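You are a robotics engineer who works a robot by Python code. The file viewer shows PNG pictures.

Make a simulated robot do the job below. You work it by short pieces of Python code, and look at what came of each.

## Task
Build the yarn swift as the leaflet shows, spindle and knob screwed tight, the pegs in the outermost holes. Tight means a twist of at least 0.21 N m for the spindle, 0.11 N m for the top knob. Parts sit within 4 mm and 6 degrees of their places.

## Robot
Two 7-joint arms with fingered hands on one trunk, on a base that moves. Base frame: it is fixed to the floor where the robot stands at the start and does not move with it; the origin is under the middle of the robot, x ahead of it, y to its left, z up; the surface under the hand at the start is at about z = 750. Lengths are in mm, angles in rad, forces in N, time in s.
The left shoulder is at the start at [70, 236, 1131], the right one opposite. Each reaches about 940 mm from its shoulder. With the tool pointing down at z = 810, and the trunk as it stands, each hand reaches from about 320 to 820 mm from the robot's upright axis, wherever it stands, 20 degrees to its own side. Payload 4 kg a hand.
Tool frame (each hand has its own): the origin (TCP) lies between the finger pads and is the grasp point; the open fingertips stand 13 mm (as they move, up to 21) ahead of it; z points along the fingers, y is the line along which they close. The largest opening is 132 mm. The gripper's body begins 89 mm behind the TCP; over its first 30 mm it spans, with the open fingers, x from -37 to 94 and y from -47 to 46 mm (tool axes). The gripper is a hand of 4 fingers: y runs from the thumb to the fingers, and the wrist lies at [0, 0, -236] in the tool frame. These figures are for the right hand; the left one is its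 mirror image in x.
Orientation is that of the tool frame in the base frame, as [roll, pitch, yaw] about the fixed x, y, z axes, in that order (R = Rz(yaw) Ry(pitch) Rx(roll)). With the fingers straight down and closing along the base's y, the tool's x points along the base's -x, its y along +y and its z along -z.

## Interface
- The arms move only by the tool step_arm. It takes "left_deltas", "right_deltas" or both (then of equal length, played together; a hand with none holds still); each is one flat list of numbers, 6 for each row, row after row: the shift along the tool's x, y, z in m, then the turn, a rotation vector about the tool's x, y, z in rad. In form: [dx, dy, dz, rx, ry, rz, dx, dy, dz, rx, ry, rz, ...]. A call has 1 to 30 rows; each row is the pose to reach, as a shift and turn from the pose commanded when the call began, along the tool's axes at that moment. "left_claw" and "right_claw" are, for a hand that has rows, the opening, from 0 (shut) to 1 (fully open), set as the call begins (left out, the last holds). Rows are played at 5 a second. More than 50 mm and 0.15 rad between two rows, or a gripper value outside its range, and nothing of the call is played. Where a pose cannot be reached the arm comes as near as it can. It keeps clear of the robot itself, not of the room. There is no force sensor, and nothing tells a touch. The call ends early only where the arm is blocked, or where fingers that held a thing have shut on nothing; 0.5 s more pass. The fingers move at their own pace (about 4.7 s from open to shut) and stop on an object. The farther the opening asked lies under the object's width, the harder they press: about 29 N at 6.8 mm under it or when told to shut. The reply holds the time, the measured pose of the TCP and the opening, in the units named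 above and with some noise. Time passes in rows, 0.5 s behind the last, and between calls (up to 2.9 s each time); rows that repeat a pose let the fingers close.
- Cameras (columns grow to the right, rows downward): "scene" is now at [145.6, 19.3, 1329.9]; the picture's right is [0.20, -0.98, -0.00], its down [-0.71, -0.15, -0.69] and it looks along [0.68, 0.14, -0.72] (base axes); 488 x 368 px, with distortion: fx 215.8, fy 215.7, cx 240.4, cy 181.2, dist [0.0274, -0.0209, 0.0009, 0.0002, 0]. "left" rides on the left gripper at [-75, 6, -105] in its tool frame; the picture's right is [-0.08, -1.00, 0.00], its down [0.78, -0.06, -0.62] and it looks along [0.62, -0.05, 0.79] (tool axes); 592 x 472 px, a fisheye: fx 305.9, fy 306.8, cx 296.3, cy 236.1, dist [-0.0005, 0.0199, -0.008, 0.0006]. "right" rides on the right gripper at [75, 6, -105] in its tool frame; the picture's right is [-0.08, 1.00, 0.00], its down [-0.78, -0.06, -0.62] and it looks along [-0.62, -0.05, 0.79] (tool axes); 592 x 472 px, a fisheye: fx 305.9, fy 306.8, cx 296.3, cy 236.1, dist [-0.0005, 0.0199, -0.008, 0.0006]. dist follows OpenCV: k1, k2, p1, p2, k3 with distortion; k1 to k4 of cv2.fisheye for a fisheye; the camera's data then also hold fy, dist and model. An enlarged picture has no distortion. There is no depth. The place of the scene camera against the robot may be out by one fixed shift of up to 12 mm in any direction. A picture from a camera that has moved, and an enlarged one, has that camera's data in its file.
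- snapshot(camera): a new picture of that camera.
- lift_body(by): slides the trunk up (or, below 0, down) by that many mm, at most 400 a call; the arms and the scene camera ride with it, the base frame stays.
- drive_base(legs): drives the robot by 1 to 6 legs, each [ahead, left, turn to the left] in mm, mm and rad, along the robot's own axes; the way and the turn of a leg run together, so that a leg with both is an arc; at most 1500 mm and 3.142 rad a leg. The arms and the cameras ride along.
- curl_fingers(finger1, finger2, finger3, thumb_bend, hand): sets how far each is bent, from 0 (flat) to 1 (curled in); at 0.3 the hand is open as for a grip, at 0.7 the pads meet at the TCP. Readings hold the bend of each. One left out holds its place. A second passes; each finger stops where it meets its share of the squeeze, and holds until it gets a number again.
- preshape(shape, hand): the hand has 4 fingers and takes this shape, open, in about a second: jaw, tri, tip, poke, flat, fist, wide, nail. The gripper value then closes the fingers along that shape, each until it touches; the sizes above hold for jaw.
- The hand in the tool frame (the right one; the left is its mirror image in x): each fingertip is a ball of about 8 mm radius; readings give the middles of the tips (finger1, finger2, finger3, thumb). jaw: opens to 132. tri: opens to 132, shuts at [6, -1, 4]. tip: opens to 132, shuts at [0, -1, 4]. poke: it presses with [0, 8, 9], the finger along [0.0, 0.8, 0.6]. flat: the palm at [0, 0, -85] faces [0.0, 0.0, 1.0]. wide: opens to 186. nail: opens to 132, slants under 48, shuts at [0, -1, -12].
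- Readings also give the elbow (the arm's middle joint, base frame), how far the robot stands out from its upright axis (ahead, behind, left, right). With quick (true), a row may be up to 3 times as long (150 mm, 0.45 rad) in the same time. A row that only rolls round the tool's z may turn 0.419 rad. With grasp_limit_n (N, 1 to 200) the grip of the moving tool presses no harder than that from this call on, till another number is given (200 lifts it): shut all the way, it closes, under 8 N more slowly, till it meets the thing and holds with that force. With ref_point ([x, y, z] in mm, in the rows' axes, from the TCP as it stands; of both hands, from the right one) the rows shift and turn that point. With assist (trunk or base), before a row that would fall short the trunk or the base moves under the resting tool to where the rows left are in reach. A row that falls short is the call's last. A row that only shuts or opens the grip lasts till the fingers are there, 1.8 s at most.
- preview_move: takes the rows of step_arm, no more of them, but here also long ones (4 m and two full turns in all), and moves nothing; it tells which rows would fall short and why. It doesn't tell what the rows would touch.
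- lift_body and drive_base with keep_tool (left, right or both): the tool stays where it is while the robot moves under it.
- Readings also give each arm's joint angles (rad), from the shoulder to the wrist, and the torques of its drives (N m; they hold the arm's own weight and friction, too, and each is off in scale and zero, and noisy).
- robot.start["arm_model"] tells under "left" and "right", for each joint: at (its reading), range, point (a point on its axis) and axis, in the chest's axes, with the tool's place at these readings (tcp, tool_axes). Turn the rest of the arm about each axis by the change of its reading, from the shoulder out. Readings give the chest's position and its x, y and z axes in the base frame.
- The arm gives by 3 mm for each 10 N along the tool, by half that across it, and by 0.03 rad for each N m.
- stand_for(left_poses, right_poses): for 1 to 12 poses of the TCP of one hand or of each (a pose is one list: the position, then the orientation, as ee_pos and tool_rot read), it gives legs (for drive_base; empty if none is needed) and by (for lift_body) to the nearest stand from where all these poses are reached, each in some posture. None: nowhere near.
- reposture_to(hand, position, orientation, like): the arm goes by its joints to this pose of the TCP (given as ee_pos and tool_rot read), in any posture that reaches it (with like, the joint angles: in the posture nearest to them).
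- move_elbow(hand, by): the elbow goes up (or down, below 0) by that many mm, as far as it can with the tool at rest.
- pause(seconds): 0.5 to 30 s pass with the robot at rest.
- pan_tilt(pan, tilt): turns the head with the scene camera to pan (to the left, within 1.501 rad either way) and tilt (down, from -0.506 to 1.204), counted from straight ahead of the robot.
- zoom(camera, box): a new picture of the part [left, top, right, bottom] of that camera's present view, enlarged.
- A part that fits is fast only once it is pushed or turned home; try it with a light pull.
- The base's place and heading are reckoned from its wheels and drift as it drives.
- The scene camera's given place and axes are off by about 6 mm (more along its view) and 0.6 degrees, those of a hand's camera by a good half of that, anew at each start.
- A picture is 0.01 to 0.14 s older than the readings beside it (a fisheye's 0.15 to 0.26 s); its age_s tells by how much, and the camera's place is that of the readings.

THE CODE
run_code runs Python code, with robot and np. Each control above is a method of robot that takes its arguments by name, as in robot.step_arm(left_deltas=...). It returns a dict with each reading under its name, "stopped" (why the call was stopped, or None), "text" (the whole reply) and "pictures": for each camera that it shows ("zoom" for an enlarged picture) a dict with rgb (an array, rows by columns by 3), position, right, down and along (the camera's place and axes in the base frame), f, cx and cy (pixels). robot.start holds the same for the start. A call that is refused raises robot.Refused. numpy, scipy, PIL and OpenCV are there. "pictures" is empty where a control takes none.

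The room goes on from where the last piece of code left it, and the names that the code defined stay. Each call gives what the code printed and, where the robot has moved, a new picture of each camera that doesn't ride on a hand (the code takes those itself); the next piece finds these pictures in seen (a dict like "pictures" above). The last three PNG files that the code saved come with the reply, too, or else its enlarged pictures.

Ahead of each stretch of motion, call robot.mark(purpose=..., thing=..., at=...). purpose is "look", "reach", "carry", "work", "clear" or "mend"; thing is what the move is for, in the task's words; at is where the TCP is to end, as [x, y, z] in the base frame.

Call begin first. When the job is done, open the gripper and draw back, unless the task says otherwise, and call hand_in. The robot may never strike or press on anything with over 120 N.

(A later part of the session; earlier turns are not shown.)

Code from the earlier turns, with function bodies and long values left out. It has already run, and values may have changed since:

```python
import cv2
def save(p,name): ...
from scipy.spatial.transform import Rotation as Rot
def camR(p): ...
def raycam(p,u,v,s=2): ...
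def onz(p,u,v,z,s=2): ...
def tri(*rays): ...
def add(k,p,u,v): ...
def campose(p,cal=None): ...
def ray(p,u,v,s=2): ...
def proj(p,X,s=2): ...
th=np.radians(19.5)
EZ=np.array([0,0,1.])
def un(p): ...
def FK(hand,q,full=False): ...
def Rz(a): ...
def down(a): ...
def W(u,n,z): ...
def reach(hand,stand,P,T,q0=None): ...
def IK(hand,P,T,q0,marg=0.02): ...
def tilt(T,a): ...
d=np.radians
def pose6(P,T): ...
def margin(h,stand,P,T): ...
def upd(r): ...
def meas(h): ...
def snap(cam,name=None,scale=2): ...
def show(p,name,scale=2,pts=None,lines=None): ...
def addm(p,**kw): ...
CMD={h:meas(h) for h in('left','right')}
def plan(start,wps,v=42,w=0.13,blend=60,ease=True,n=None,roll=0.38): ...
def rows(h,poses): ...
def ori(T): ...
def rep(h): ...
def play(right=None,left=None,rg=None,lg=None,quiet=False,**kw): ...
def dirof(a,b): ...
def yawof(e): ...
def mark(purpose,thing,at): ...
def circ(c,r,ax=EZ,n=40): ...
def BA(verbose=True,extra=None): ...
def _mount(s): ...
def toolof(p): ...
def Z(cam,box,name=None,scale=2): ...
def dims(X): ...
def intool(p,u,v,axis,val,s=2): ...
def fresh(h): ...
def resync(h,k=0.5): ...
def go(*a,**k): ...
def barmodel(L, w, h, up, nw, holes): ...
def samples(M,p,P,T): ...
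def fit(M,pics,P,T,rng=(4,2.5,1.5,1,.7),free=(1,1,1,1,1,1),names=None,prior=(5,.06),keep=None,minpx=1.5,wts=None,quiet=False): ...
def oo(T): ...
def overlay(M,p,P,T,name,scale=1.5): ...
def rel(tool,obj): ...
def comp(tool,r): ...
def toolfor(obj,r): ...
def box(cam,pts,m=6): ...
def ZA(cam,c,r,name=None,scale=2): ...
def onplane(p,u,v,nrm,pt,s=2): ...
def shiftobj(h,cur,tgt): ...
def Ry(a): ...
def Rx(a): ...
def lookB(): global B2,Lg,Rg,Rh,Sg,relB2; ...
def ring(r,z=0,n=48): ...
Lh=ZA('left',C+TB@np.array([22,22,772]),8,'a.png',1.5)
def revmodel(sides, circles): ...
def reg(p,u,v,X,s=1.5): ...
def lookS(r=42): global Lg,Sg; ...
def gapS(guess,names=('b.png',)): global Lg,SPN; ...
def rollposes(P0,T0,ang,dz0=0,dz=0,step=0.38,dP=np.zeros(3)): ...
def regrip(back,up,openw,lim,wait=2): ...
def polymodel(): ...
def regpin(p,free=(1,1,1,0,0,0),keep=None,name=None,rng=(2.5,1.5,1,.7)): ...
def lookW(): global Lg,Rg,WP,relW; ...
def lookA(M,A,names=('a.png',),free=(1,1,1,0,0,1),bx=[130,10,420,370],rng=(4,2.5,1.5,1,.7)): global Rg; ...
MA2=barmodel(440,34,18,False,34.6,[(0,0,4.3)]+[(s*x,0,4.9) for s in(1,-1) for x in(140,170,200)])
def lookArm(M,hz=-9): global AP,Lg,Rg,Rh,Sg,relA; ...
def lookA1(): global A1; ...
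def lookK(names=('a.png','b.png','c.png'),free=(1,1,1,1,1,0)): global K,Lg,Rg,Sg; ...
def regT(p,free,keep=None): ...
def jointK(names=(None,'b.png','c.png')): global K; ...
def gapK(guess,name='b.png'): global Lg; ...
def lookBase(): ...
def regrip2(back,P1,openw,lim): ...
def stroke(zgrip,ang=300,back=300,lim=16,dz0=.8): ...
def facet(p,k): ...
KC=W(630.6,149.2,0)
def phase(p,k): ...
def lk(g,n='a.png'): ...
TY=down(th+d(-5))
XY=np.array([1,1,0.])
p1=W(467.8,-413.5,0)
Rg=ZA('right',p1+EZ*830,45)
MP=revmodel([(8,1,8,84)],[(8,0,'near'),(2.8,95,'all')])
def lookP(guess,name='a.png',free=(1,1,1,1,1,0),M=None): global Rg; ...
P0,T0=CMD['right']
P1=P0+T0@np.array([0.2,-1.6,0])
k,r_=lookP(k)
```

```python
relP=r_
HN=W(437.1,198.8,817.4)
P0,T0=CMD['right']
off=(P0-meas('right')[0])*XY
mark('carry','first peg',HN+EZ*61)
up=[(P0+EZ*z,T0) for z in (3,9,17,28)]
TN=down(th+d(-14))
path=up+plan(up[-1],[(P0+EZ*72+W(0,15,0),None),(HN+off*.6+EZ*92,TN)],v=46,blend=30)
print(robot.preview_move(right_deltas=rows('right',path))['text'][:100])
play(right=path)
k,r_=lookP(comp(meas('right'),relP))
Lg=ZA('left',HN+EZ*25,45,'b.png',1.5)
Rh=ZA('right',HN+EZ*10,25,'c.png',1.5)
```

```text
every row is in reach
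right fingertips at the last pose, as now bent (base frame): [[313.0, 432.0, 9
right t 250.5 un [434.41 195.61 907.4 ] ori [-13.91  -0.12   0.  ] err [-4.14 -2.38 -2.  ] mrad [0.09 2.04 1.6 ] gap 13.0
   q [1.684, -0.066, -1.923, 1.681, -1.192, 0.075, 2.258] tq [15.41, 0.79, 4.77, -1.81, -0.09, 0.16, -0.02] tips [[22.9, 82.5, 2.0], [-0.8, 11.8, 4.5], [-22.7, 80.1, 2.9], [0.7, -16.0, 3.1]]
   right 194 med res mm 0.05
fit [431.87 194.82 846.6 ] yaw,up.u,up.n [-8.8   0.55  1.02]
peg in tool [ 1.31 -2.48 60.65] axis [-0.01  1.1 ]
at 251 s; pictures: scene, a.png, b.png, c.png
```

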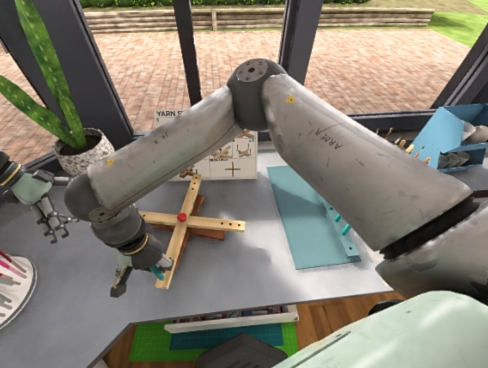

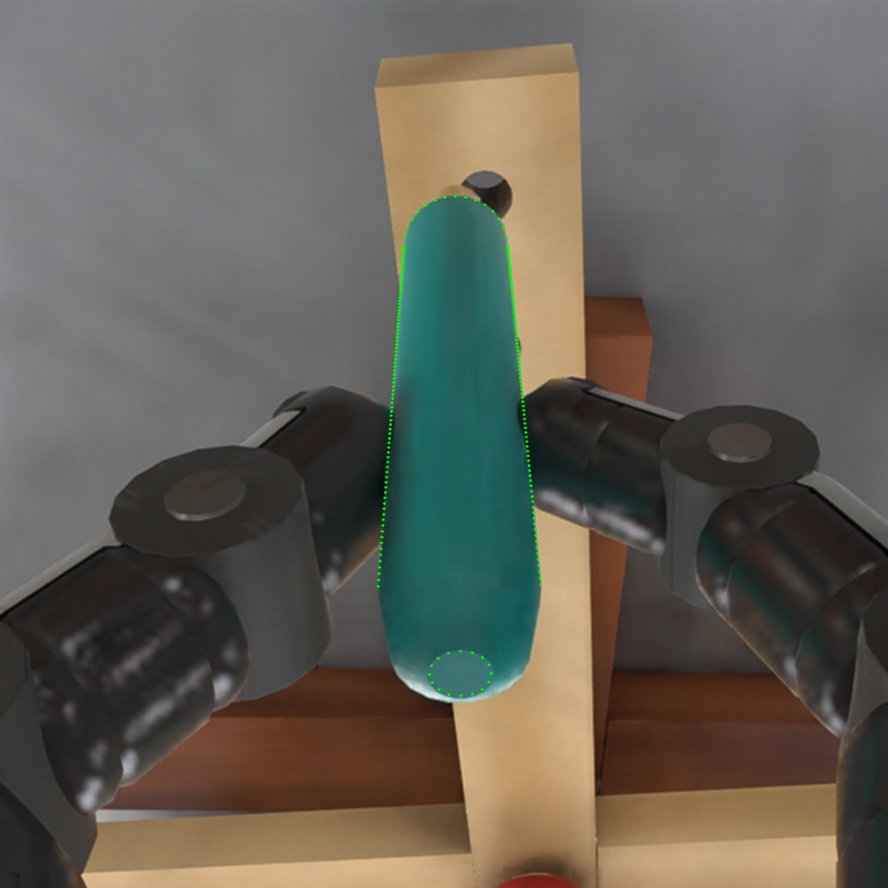

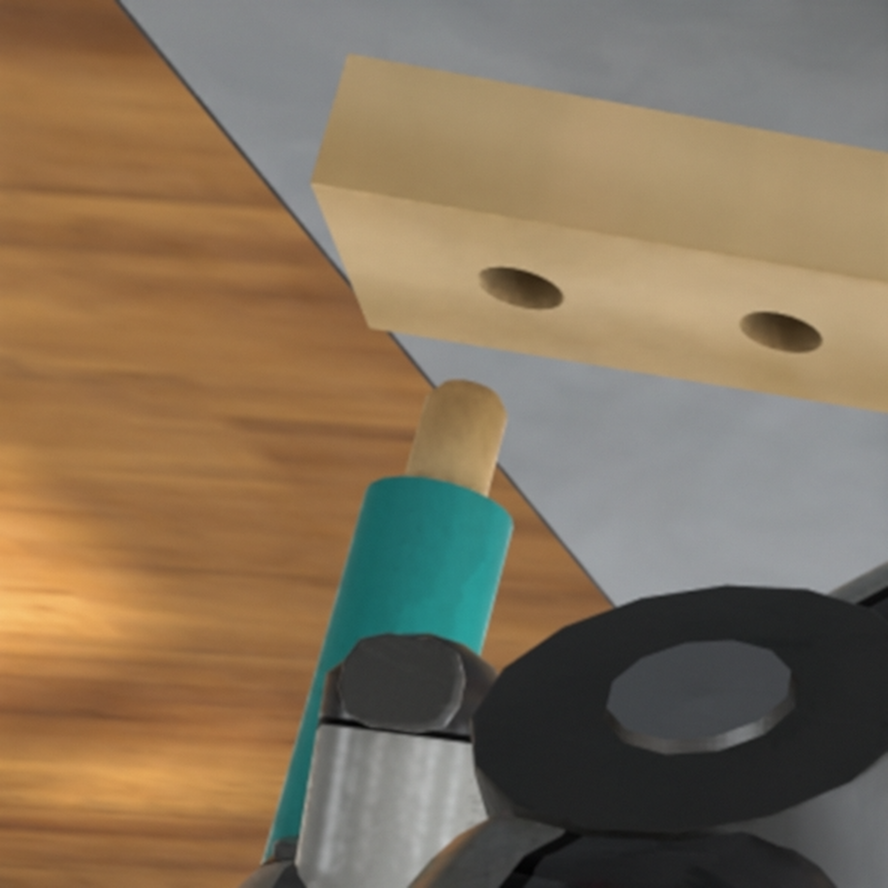

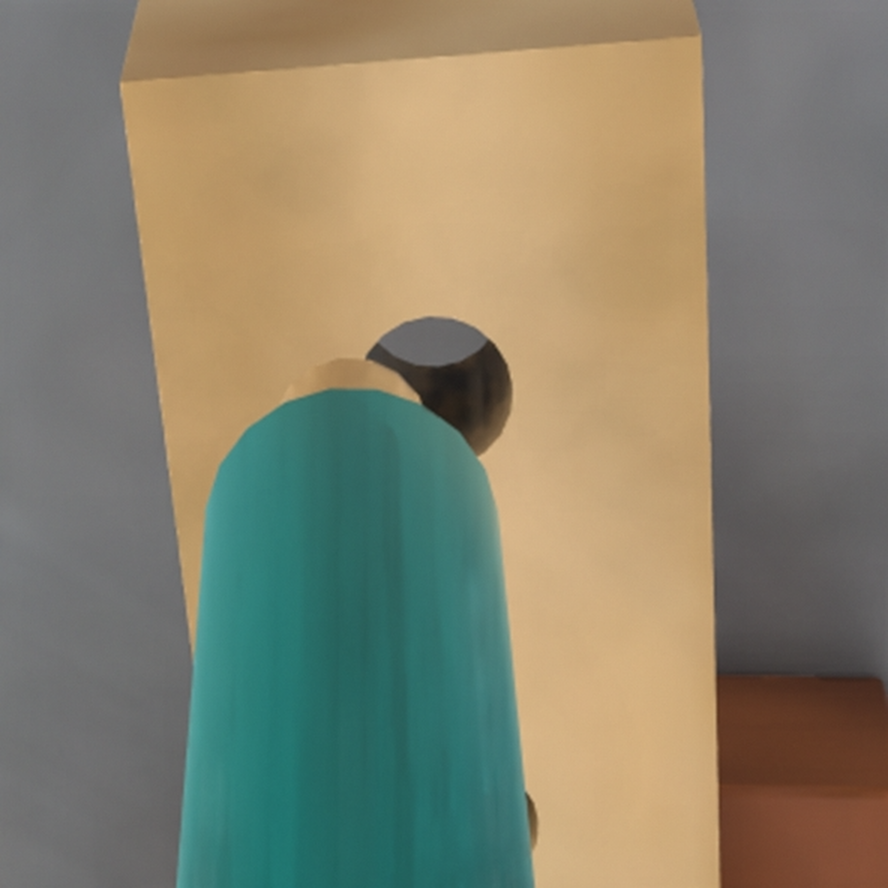

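```python
MH=revmodel([],[(4.85,0,'all')])
MPL=revmodel([(8,1,8,17),(4.7,-12,4.7,-4)],[(8,0,'near')])
def teal(p):
    im=p['rgb'].astype(float); m=((im[...,1]-im[...,0])>25).astype(np.uint8)
    return cv2.dilate(m,np.ones((9,9),np.uint8))>0
def pegmask(p,k):
    m=np.zeros(p['rgb'].shape[:2],np.uint8); a=np.linspace(0,2*np.pi,24)
    for r,z0,z1 in((8.4,0,60),(5.1,-13,0),(3.6,-15.2,-13)):
        X=np.vstack([np.c_[r*np.cos(a),r*np.sin(a),a*0+z] for z in(z0,z1)])
        cv2.fillConvexPoly(m,cv2.convexHull(proj(p,k[0]+X@k[1].T,1).round().astype(np.int32)),1)
    return m>0
def rayto(p,X): o=campose(p)[0]; v=X-o; return o,v/np.linalg.norm(v)
def align(H,second='left',holefit=True):
    global relP,Rh,Lh
    k,relP=lookP(comp(meas('right'),relP),name=None)
    Rh=ZA('right',H+EZ*6,22); Lh=ZA(second,H+EZ*15,40)
    kR=comp(Rh['tool'],relP)
    kL=fit(MPL,[Lh],*kR,free=(1,1,1,0,0,0),rng=(4,3,2,1.2,.8),quiet=True,prior=(3,.1))
    hs=[]
    for p,kk in((Rh,kR),(Lh,kL)):
        m=pegmask(p,kk)
        kp=lambda j,X,uv:~m[np.clip((uv[:,1]/2).astype(int),0,m.shape[0]-1),np.clip((uv[:,0]/2).astype(int),0,m.shape[1]-1)]
        hs.append(fit(MH,[p],H,np.eye(3),free=(1,1,0,0,0,0),rng=(3,2,1.2,.8,.5),quiet=True,keep=kp,prior=(8,.1))[0])
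    Ht,e1=tri(rayto(Rh,hs[0]),rayto(Lh,hs[1])); St,e2=tri(rayto(Rh,kR[0]),rayto(Lh,kL[0]))
    tip=St-kR[1][:,2]*14
    print('hole',un(Ht),e1,'shoulder',un(St),e2,'tip-hole',un(tip-Ht),'lean',oo(kR[1])[1:],'| hand cam only',un(kR[0]-kR[1][:,2]*14-hs[0]))
    for p,kk,h,n in((Rh,kR,hs[0],'a.png'),(Lh,kL,hs[1],'b.png')):
        im=cv2.resize(p['rgb'],None,fx=1.5,fy=1.5,interpolation=cv2.INTER_CUBIC)
        for M,q in((MPL,kk),(MH,(h,np.eye(3)))):
            for u,v in proj(p,samples(M,p,*q)[0],1.5): cv2.circle(im,(int(round(u)),int(round(v))),1,(255,0,0),-1)
        cv2.imwrite(n,im[...,::-1])
    return Ht,tip-Ht,kR
Ht,e,kR=align(HN)
```

```text
right 195 med res mm 0.04
fit [431.86 194.82 846.62] yaw,up.u,up.n [-8.8   0.54  1.02]
peg in tool [ 1.32 -2.48 60.63] axis [0.  1.1]
hole [436.42 198.2  817.92] [0.13 0.13] shoulder [431.94 194.74 846.8 ] [0.17 0.17] tip-hole [-4.61 -3.72 14.88] lean [0.54 1.02] | hand cam only [-4.76 -3.66 15.22]
at 251 s; pictures: a.png, b.png
```

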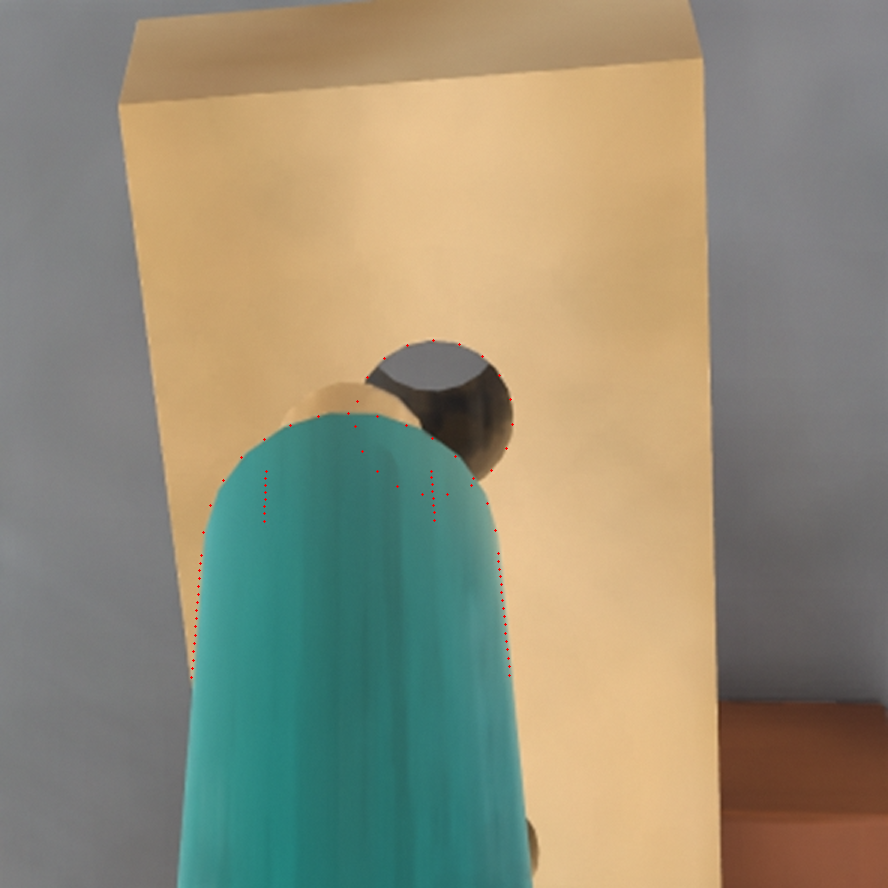

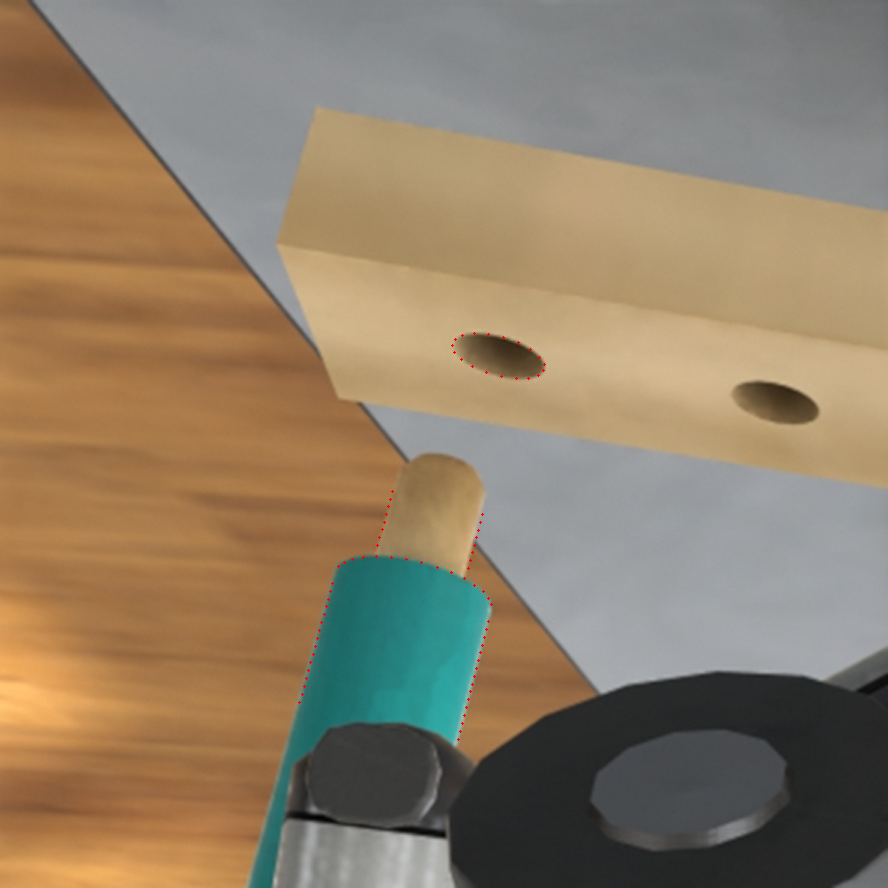

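```python
MPL=revmodel([(8,1,8,17),(4.5,-12,4.5,-4)],[(8,0,'near')]); MH=revmodel([],[(4.8,0,'all')])
def correct(e,kR,zt,g=1.,gl=1.,v=10):
    P0,T0=CMD['right']
    Rc=Rot.from_rotvec(np.cross(kR[1][:,2],EZ)*gl).as_matrix()
    tipv=T0@(relP[0]-relP[1][:,2]*14)
    P1=P0+tipv-Rc@tipv-e*XY*g+EZ*(zt-e[2])
    return P1,Rc@T0
P1,T1=correct(e,kR,4.5,g=.88)
go(right=[(P1,T1)],v=8)
Ht,e,kR=align(HN)
```

```text
right t 251.4 un [438.97 198.88 898.  ] ori [-14.02   0.63   0.88] err [-2.94 -1.05 -1.06] mrad [-2.49 -1.64 -0.37] gap 13.0
   q [1.667, -0.068, -1.939, 1.67, -1.173, 0.044, 2.25] tq [15.13, 0.28, 4.71, -2.11, 0.01, -0.05, 0.18] tips [[22.9, 82.5, 2.0], [-0.8, 11.8, 4.5], [-22.7, 80.1, 2.9], [0.7, -16.0, 3.1]]
   right 193 med res mm 0.05
fit [437.41 199.23 837.84] yaw,up.u,up.n [-9.03 -0.15  0.08]
peg in tool [ 1.06 -2.44 61.24] axis [-0.14  1.06]
hole [437.03 199.69 818.57] [0.16 0.16] shoulder [436.86 199.38 839.37] [0.1 0.1] tip-hole [-0.13 -0.33  6.8 ] lean [-0.15  0.08] | hand cam only [ 0.13 -0.45  6.44]
at 251 s; pictures: scene, a.png, b.png
```

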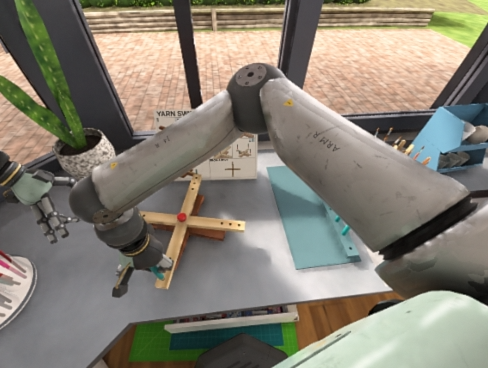

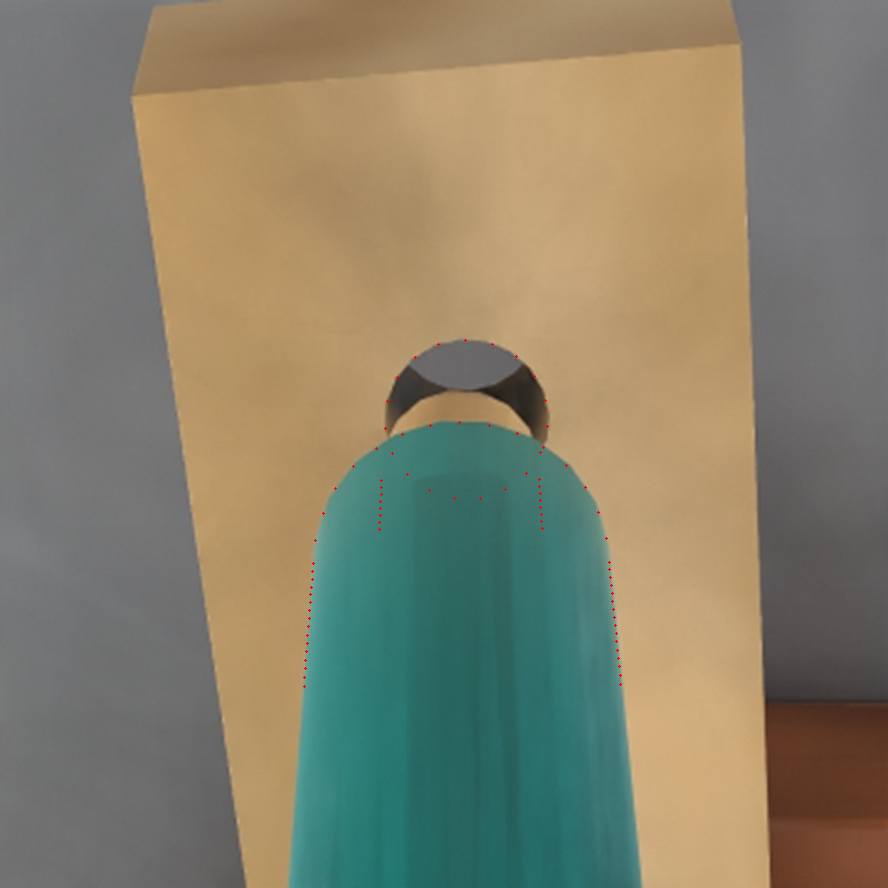

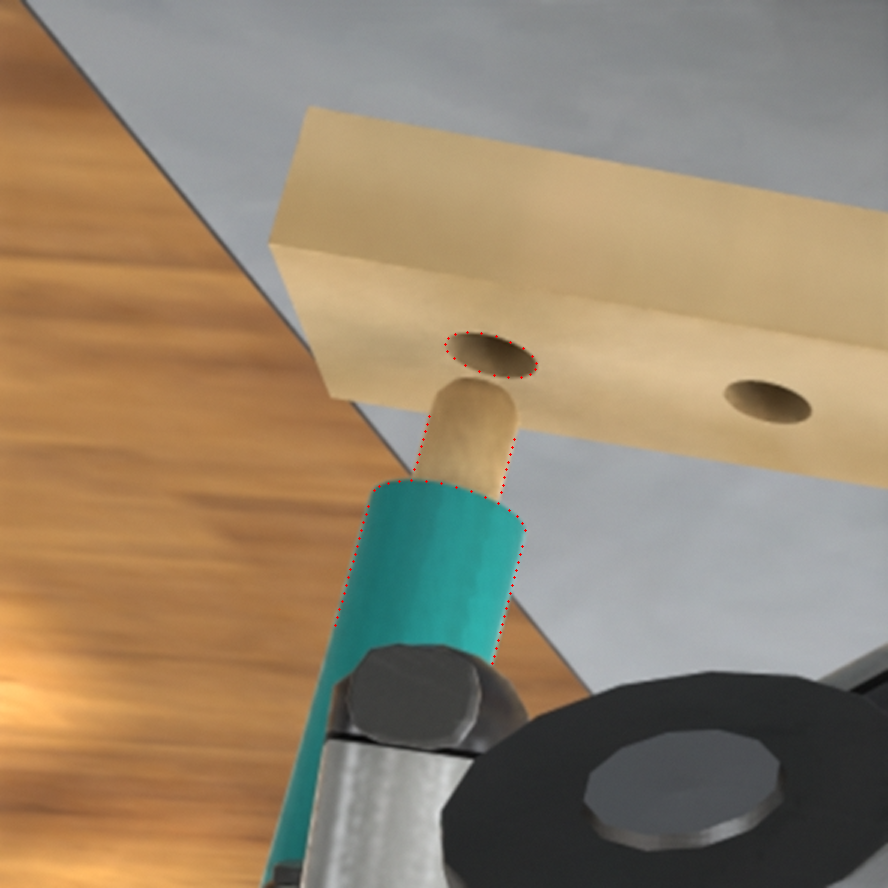

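```python
P0,T0=CMD['right']; Z0=P0[2]-e[2]-14
go(right=[(P0-EZ*13.5+W(0,0.2,0),None)],v=6)
def lookIn(H,second='left'):
    global relP
    k,relP=lookP(comp(meas('right'),relP),name='a.png')
    return ZA(second,H+EZ*15,40,'b.png',1.5)
L1=lookIn(HN)
```

```text
right t 252.8 un [439.61 200.98 884.9 ] ori [-14.02   0.63   0.88] err [-2.3   0.86 -0.66] mrad [-2.49 -1.64 -0.37] gap 13.0
   q [1.644, -0.077, -1.957, 1.648, -1.159, 0.028, 2.236] tq [15.16, 0.06, 4.38, -1.11, 0.01, 0.02, -0.09] tips [[22.9, 82.5, 2.0], [-0.8, 11.8, 4.5], [-22.7, 80.1, 2.9], [0.7, -16.0, 3.1]]
   right 193 med res mm 0.06
fit [438.01 200.47 822.9 ] yaw,up.u,up.n [-9.16  0.15 -0.02]
peg in tool [ 1.35 -2.5  61.21] axis [-0.41  1.09]
at 253 s; pictures: scene, a.png, b.png
```

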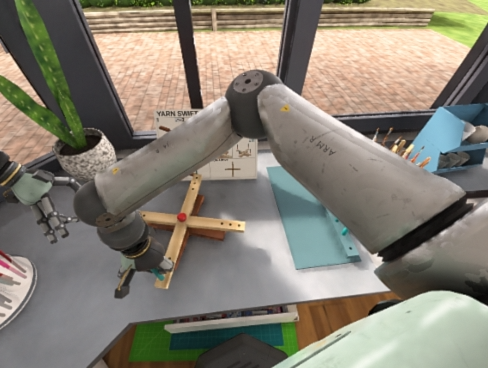

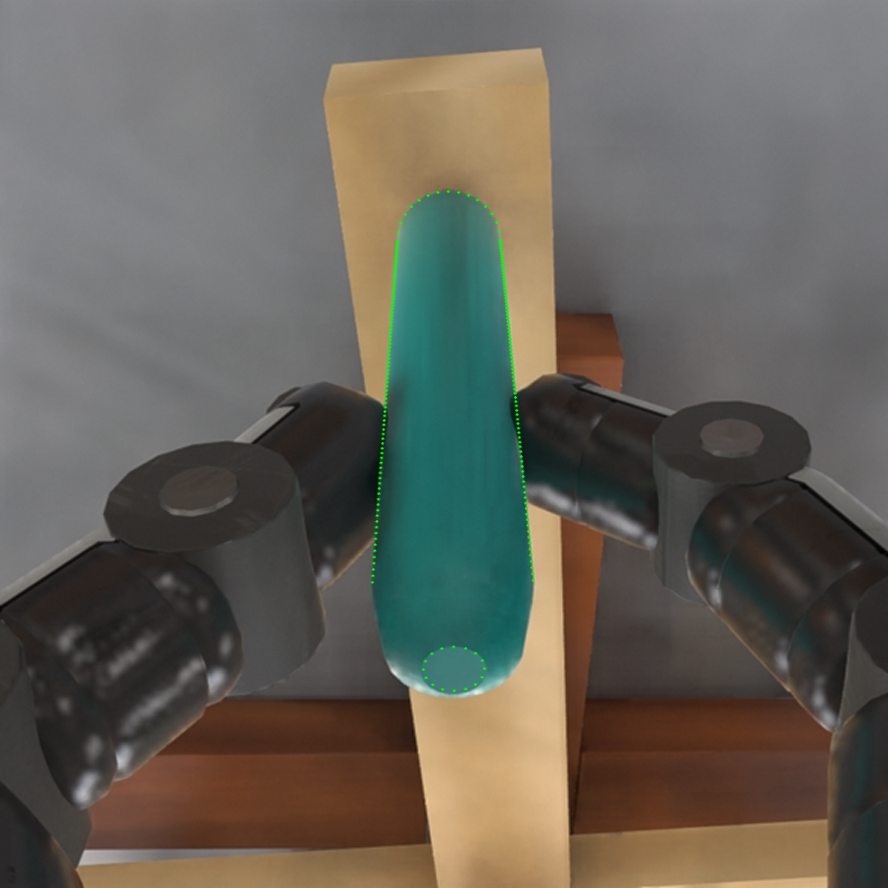

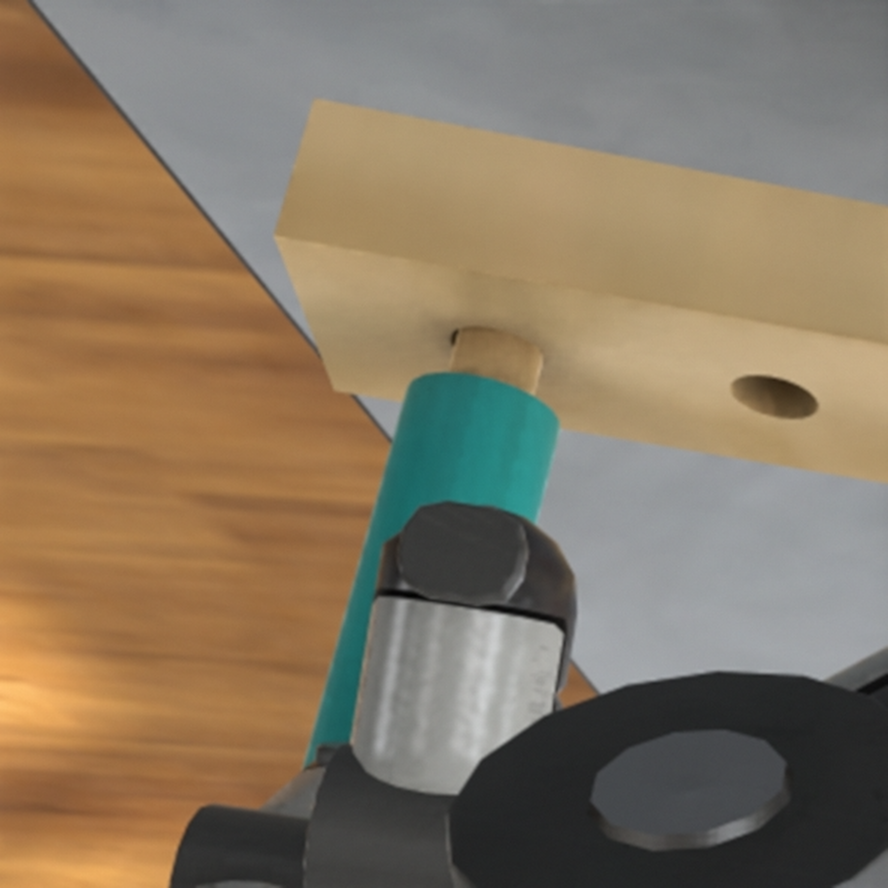

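```python
P0,T0=CMD['right']
mark('work','first peg',P0-EZ*10.5)
go(right=[(P0-EZ*10.5+W(-0.3,0,0),None)],v=5)
L2=lookIn(HN)
Lw=ZA('left',KC+EZ*800,240,'c.png',1.5)
```

```text
right t 253.9 un [439.67 200.86 875.5 ] ori [-13.9    0.56   0.84] err [-1.94  0.73  0.44] mrad [-3.22 -0.43  1.63] gap 13.0
   q [1.625, -0.082, -1.969, 1.63, -1.148, 0.016, 2.224] tq [15.58, 0.35, 4.26, -1.49, -0.04, 0.04, -0.06] tips [[22.9, 82.5, 2.0], [-0.3, 12.1, 4.2], [-22.7, 80.1, 2.9], [0.7, -16.0, 3.1]]
   right 194 med res mm 0.06
fit [438.68 200.26 815.08] yaw,up.u,up.n [-9.16 -0.2   0.21]
peg in tool [ 1.09 -2.5  61.09] axis [-0.05  1.11]
at 254 s; pictures: scene, a.png, b.png, c.png
```

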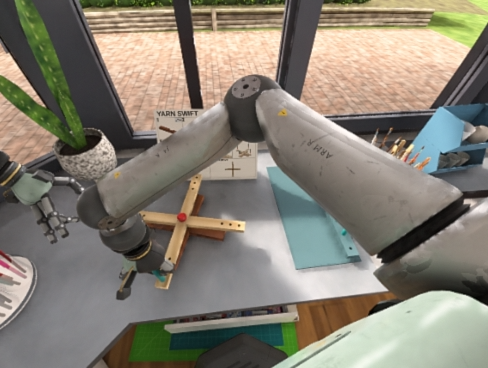

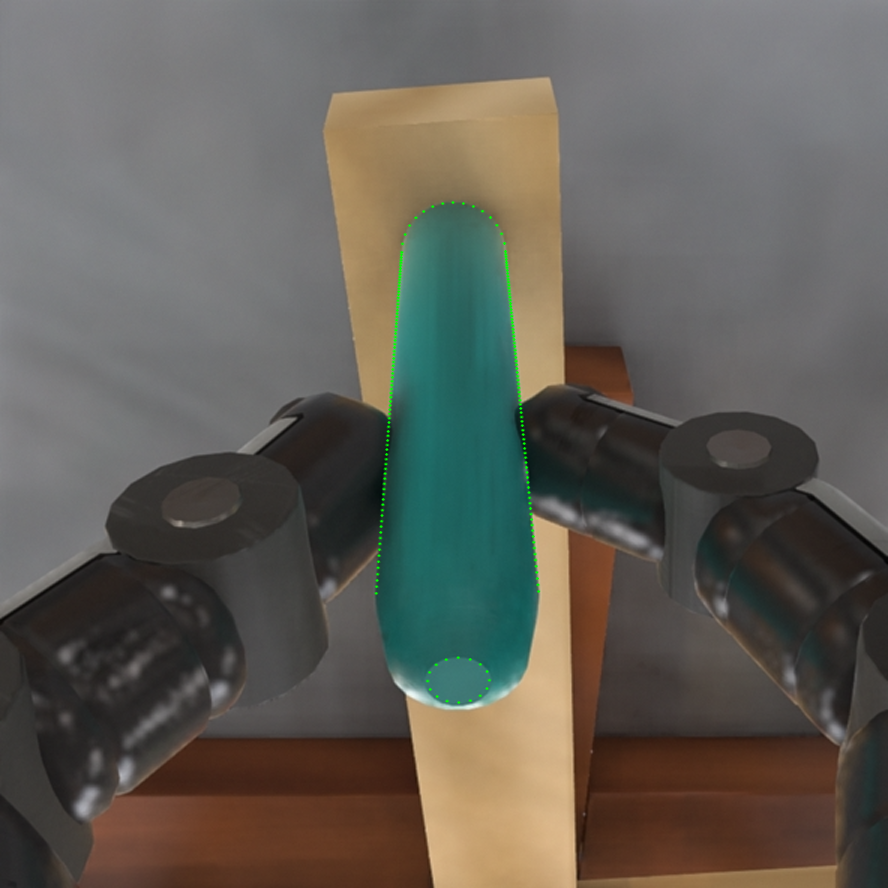

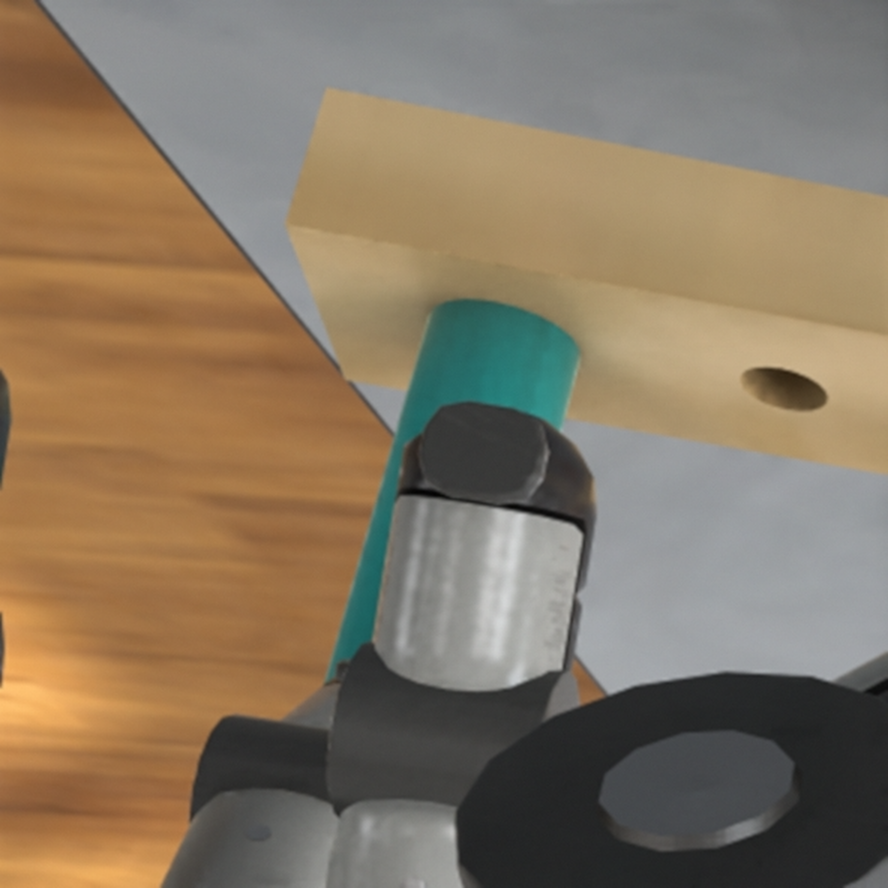

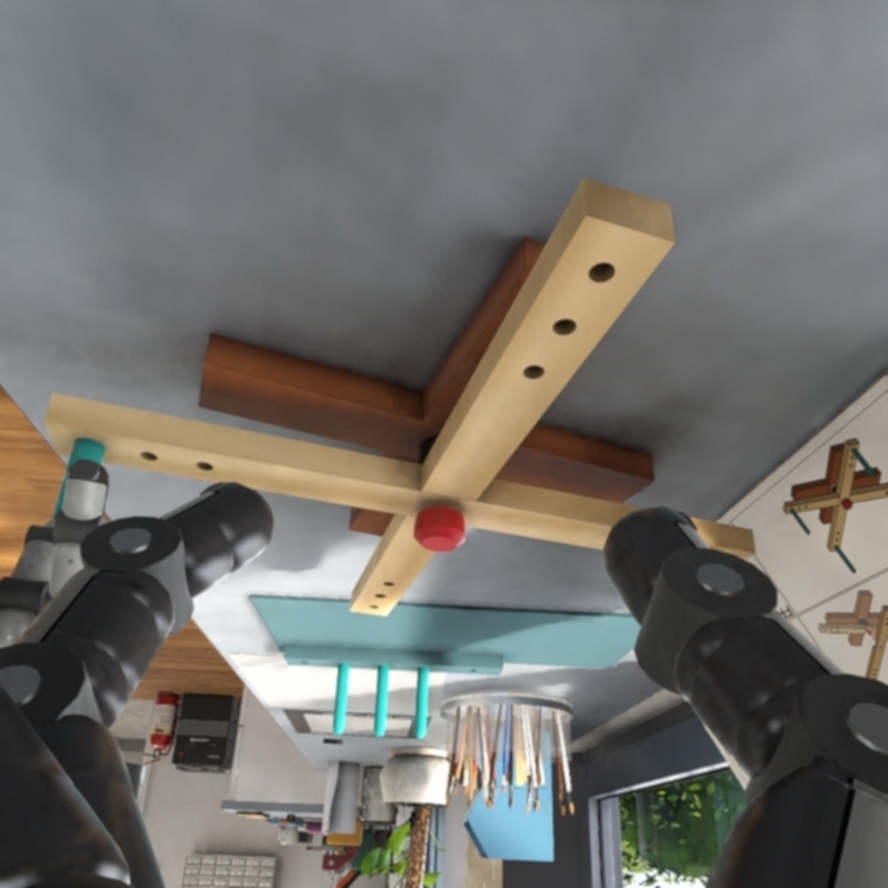

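```python
def armT(H):
    v=(H-KC)*XY; return Rz(np.arctan2(v[1],v[0]))
MPS=revmodel([(8,1,8,10)],[(8,0,'near')])
def seat(p,H,k,name=None):
    T=armT(H); m=pegmask(p,k)
    kp=lambda j,X,uv:(X[:,0]>160)&~m[np.clip((uv[:,1]/2).astype(int),0,m.shape[0]-1),np.clip((uv[:,0]/2).astype(int),0,m.shape[1]-1)]
    a=fit(MA2,[p],H-T[:,0]*200,T,free=(1,1,1,0,0,0),rng=(4,3,2,1.2,.7),quiet=True,keep=kp,prior=(2,.01),names=[name])
    h=a[0]+T[:,0]*200
    s=fit(MPS,[p],k[0],k[1],free=(1,1,1,0,0,0),rng=(3,2,1.2,.7),quiet=True,prior=(2,.01))
    o,v=rayto(p,s[0]); x,_=tri((o,v),(h,EZ))
    print('hole',un(h),'shoulder above arm %.2f'%(x-h)[2],'side',_.sum().round(2))
seat(L1,HN,(HN+EZ*7,Rz(th)),'c.png'); seat(L2,HN,(HN-EZ*1.5,Rz(th)),'c.png')
P0,T0=CMD['right']; Phome=P0.copy()
go(right=[(P0+EZ*6.5,None)],v=4)
L3=lookIn(HN); seat(L3,HN,(HN+EZ*3,Rz(th)))
```

```text
hole [436.55 199.03 817.48] shoulder above arm 7.89 side 0.27
hole [436.46 198.62 816.12] shoulder above arm -0.38 side 0.4
right t 255.2 un [438.75 200.97 881.8 ] ori [-14.02   0.62   0.83] err [-2.86  0.84  0.24] mrad [-3.46 -1.4  -0.37] gap 12.9
   q [1.635, -0.08, -1.958, 1.639, -1.159, 0.021, 2.232] tq [15.39, -0.3, 4.16, -1.83, 0.0, 0.09, 0.04] tips [[22.5, 81.6, 2.5], [-0.2, 11.9, 4.6], [-23.5, 79.7, 2.6], [0.5, -15.0, 2.8]]
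   right 194 med res mm 0.05
fit [438.16 200.79 820.35] yaw,up.u,up.n [-9.33 -0.13  0.06]
peg in tool [ 1.16 -2.5  61.12] axis [-0.17  1.1 ]
hole [436.52 199.05 817.38] shoulder above arm 3.38 side 0.21
at 255 s; pictures: scene, c.png, a.png, b.png
```

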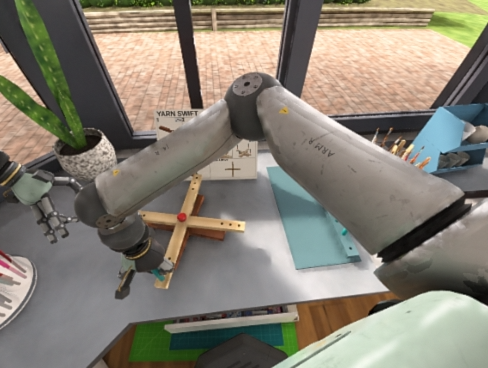

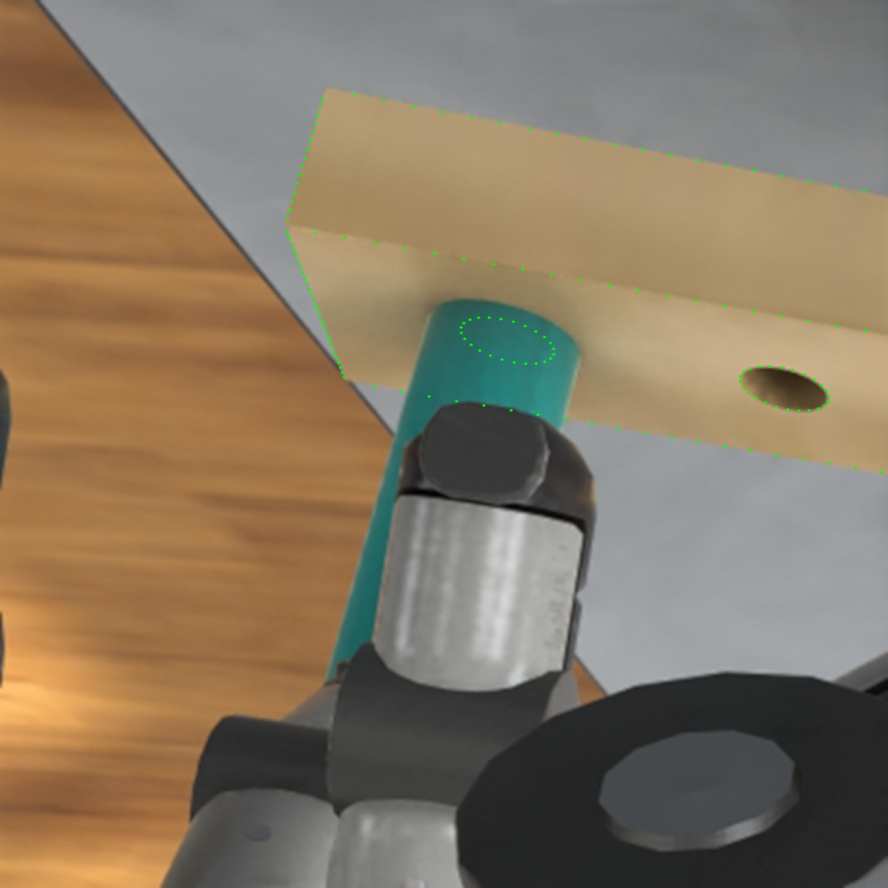

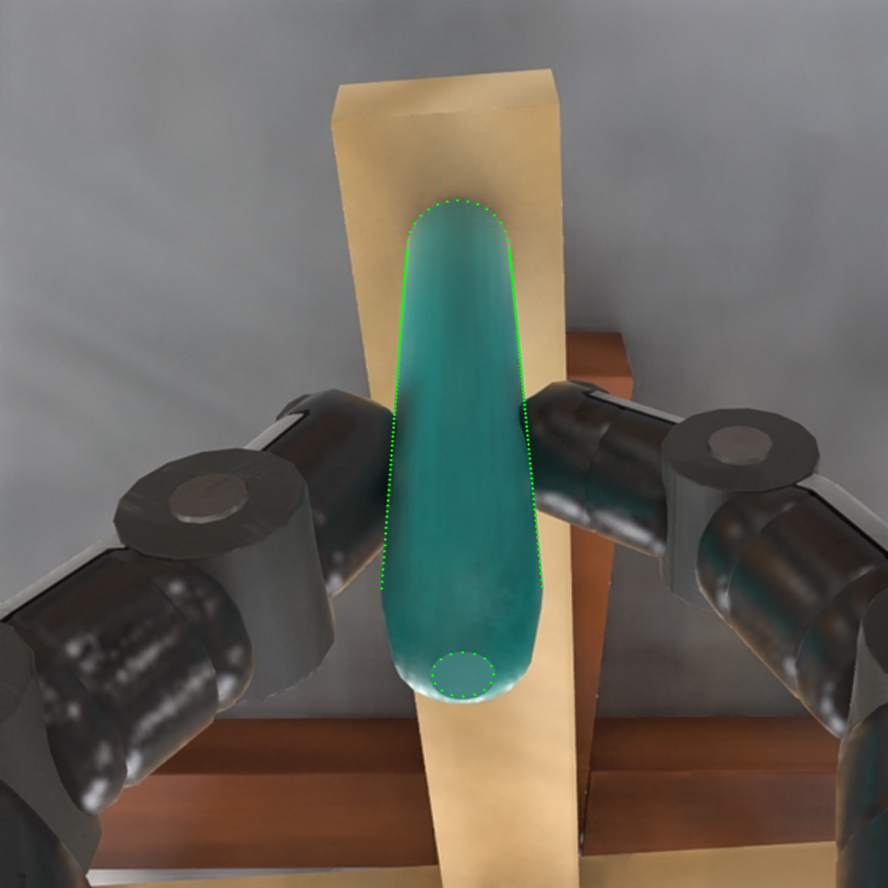

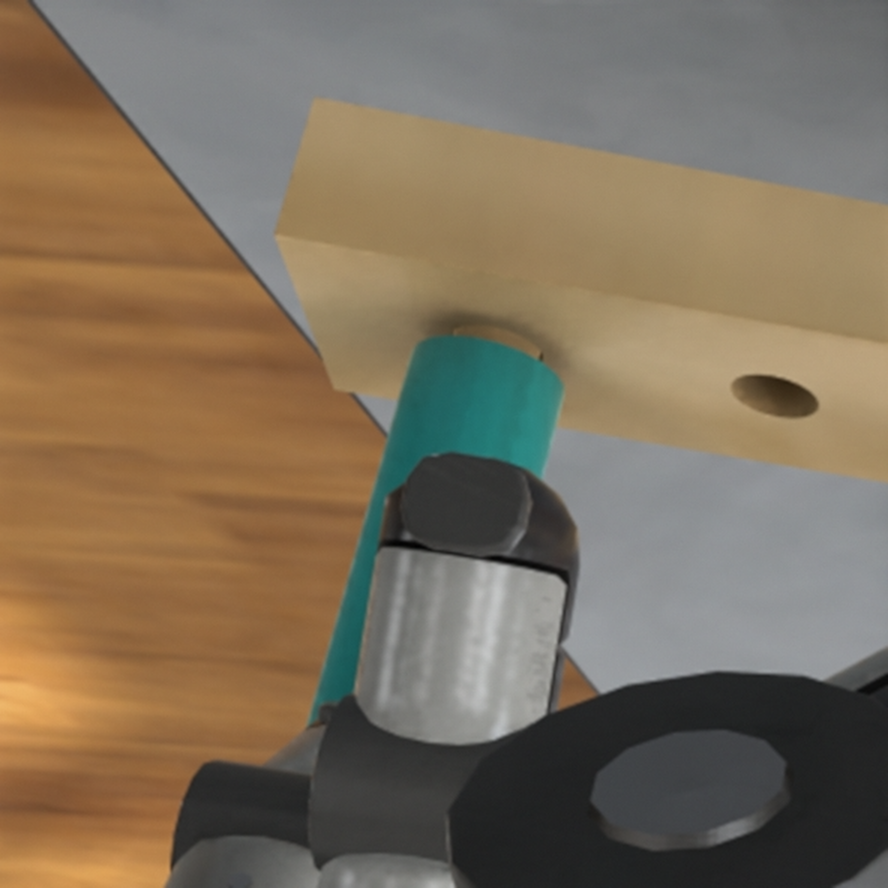

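```python
L_=snap('left','c.png',1.5)
Lf=Z('left',[420,150,592,345],'a.png',2)
R_=snap('right','b.png',1.5)
```

```text
at 255 s; pictures: c.png, a.png, b.png
```

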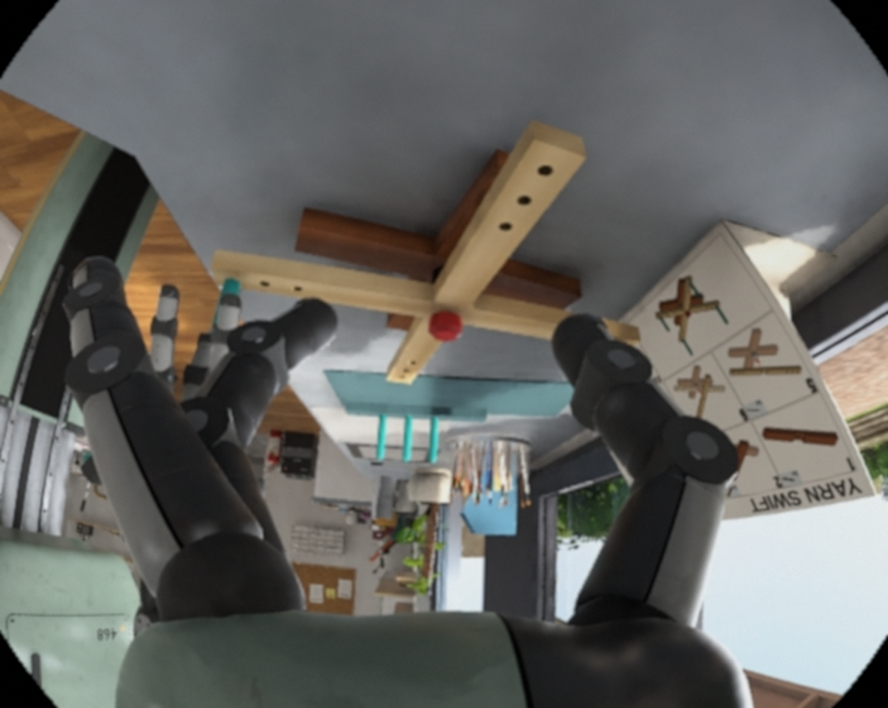

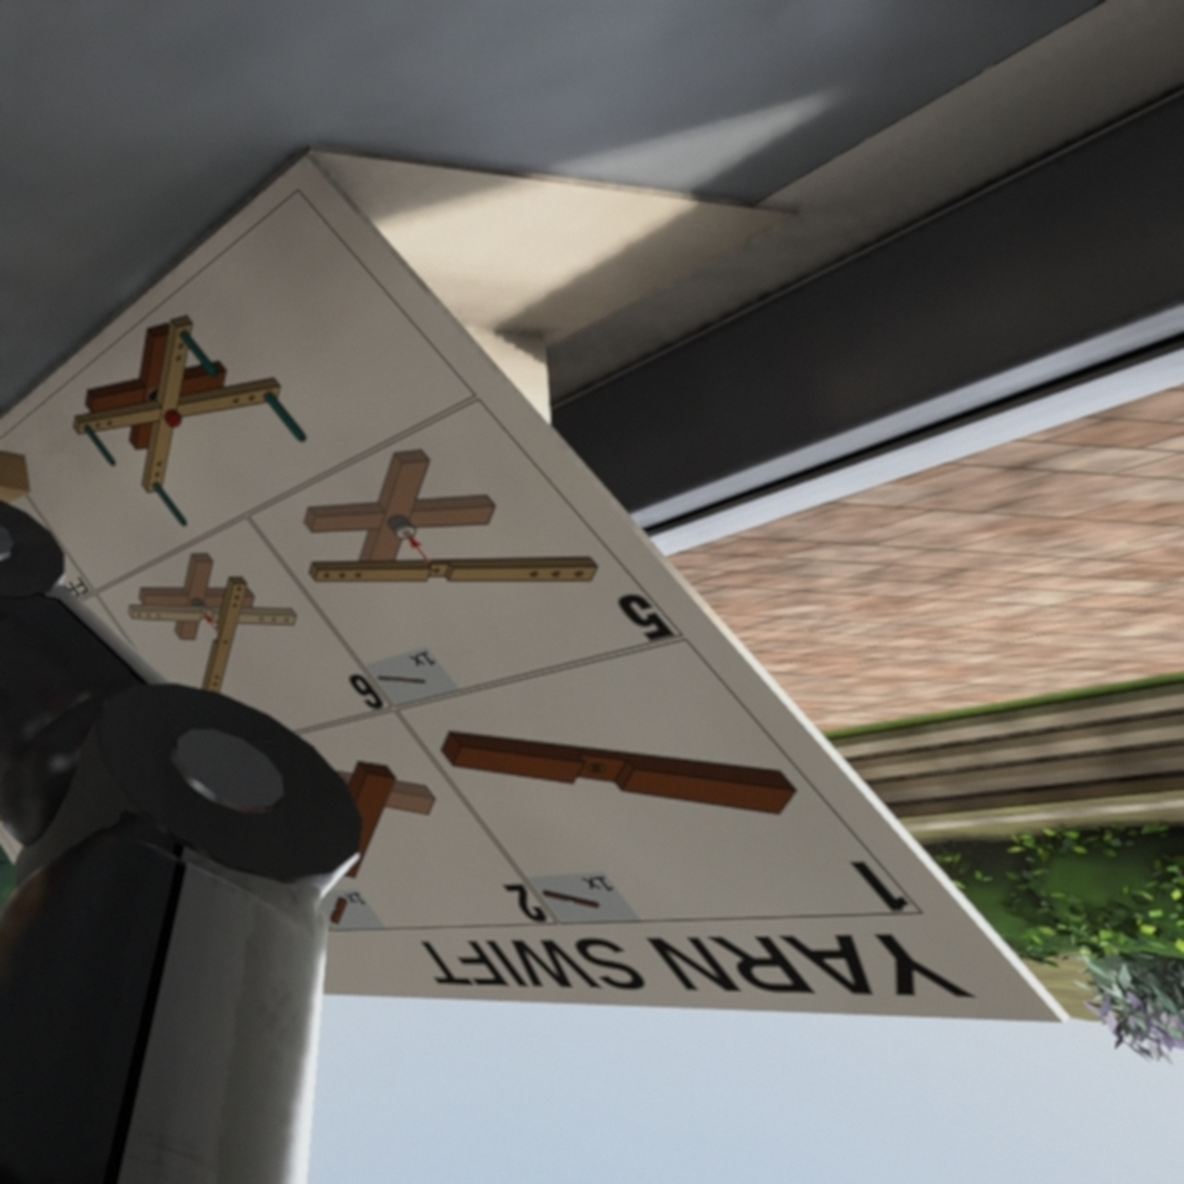

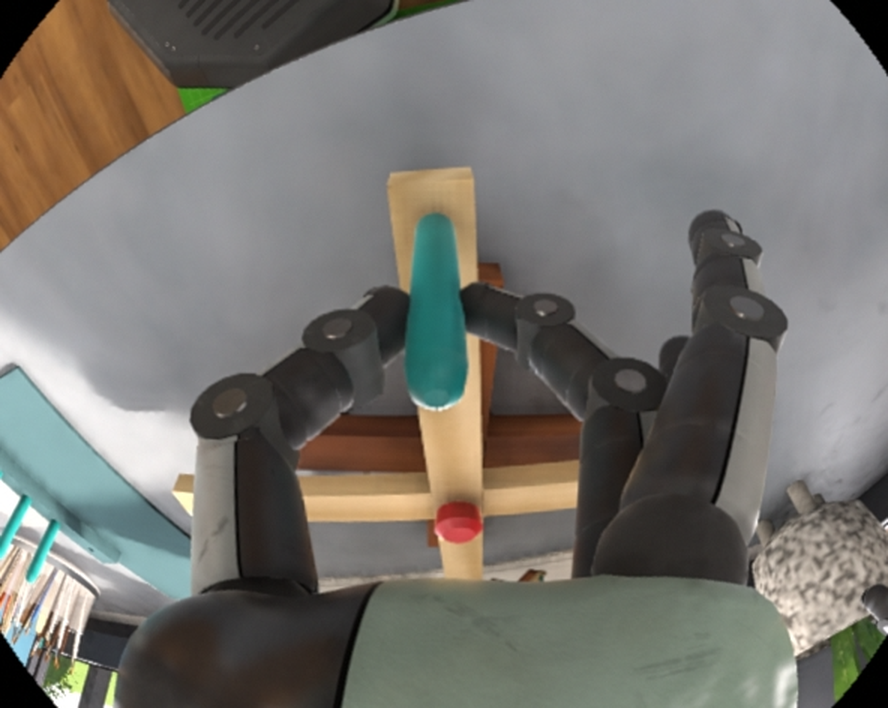

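```python
P0,T0=CMD['right']
go(right=[(P0+EZ*14,None)],v=8)
Ht,e,kR=align(HN)
```

```text
right t 256.5 un [441.71 200.34 894.6 ] ori [-13.9    0.62   0.83] err [ 0.1   0.22 -0.96] mrad [-3.46 -1.4   1.63] gap 12.7
   q [1.672, -0.072, -1.95, 1.665, -1.159, 0.049, 2.248] tq [15.33, 1.53, 4.35, -0.71, -0.04, 0.2, 0.12] tips [[23.2, 78.0, 3.4], [-0.2, 11.9, 4.6], [-22.4, 77.7, 4.1], [0.5, -15.0, 2.8]]
   right 193 med res mm 0.05
fit [440.66 199.08 832.88] yaw,up.u,up.n [-9.36  0.03  0.23]
peg in tool [ 1.13 -2.5  61.26] axis [-0.18  1.31]
hole [437.79 200.1  817.82] [0.8 0.8] shoulder [438.99 199.91 835.31] [0.77 0.77] tip-hole [ 1.19 -0.25  3.49] lean [0.03 0.23] | hand cam only [ 2.03 -0.52  1.48]
at 256 s; pictures: scene, a.png, b.png
```

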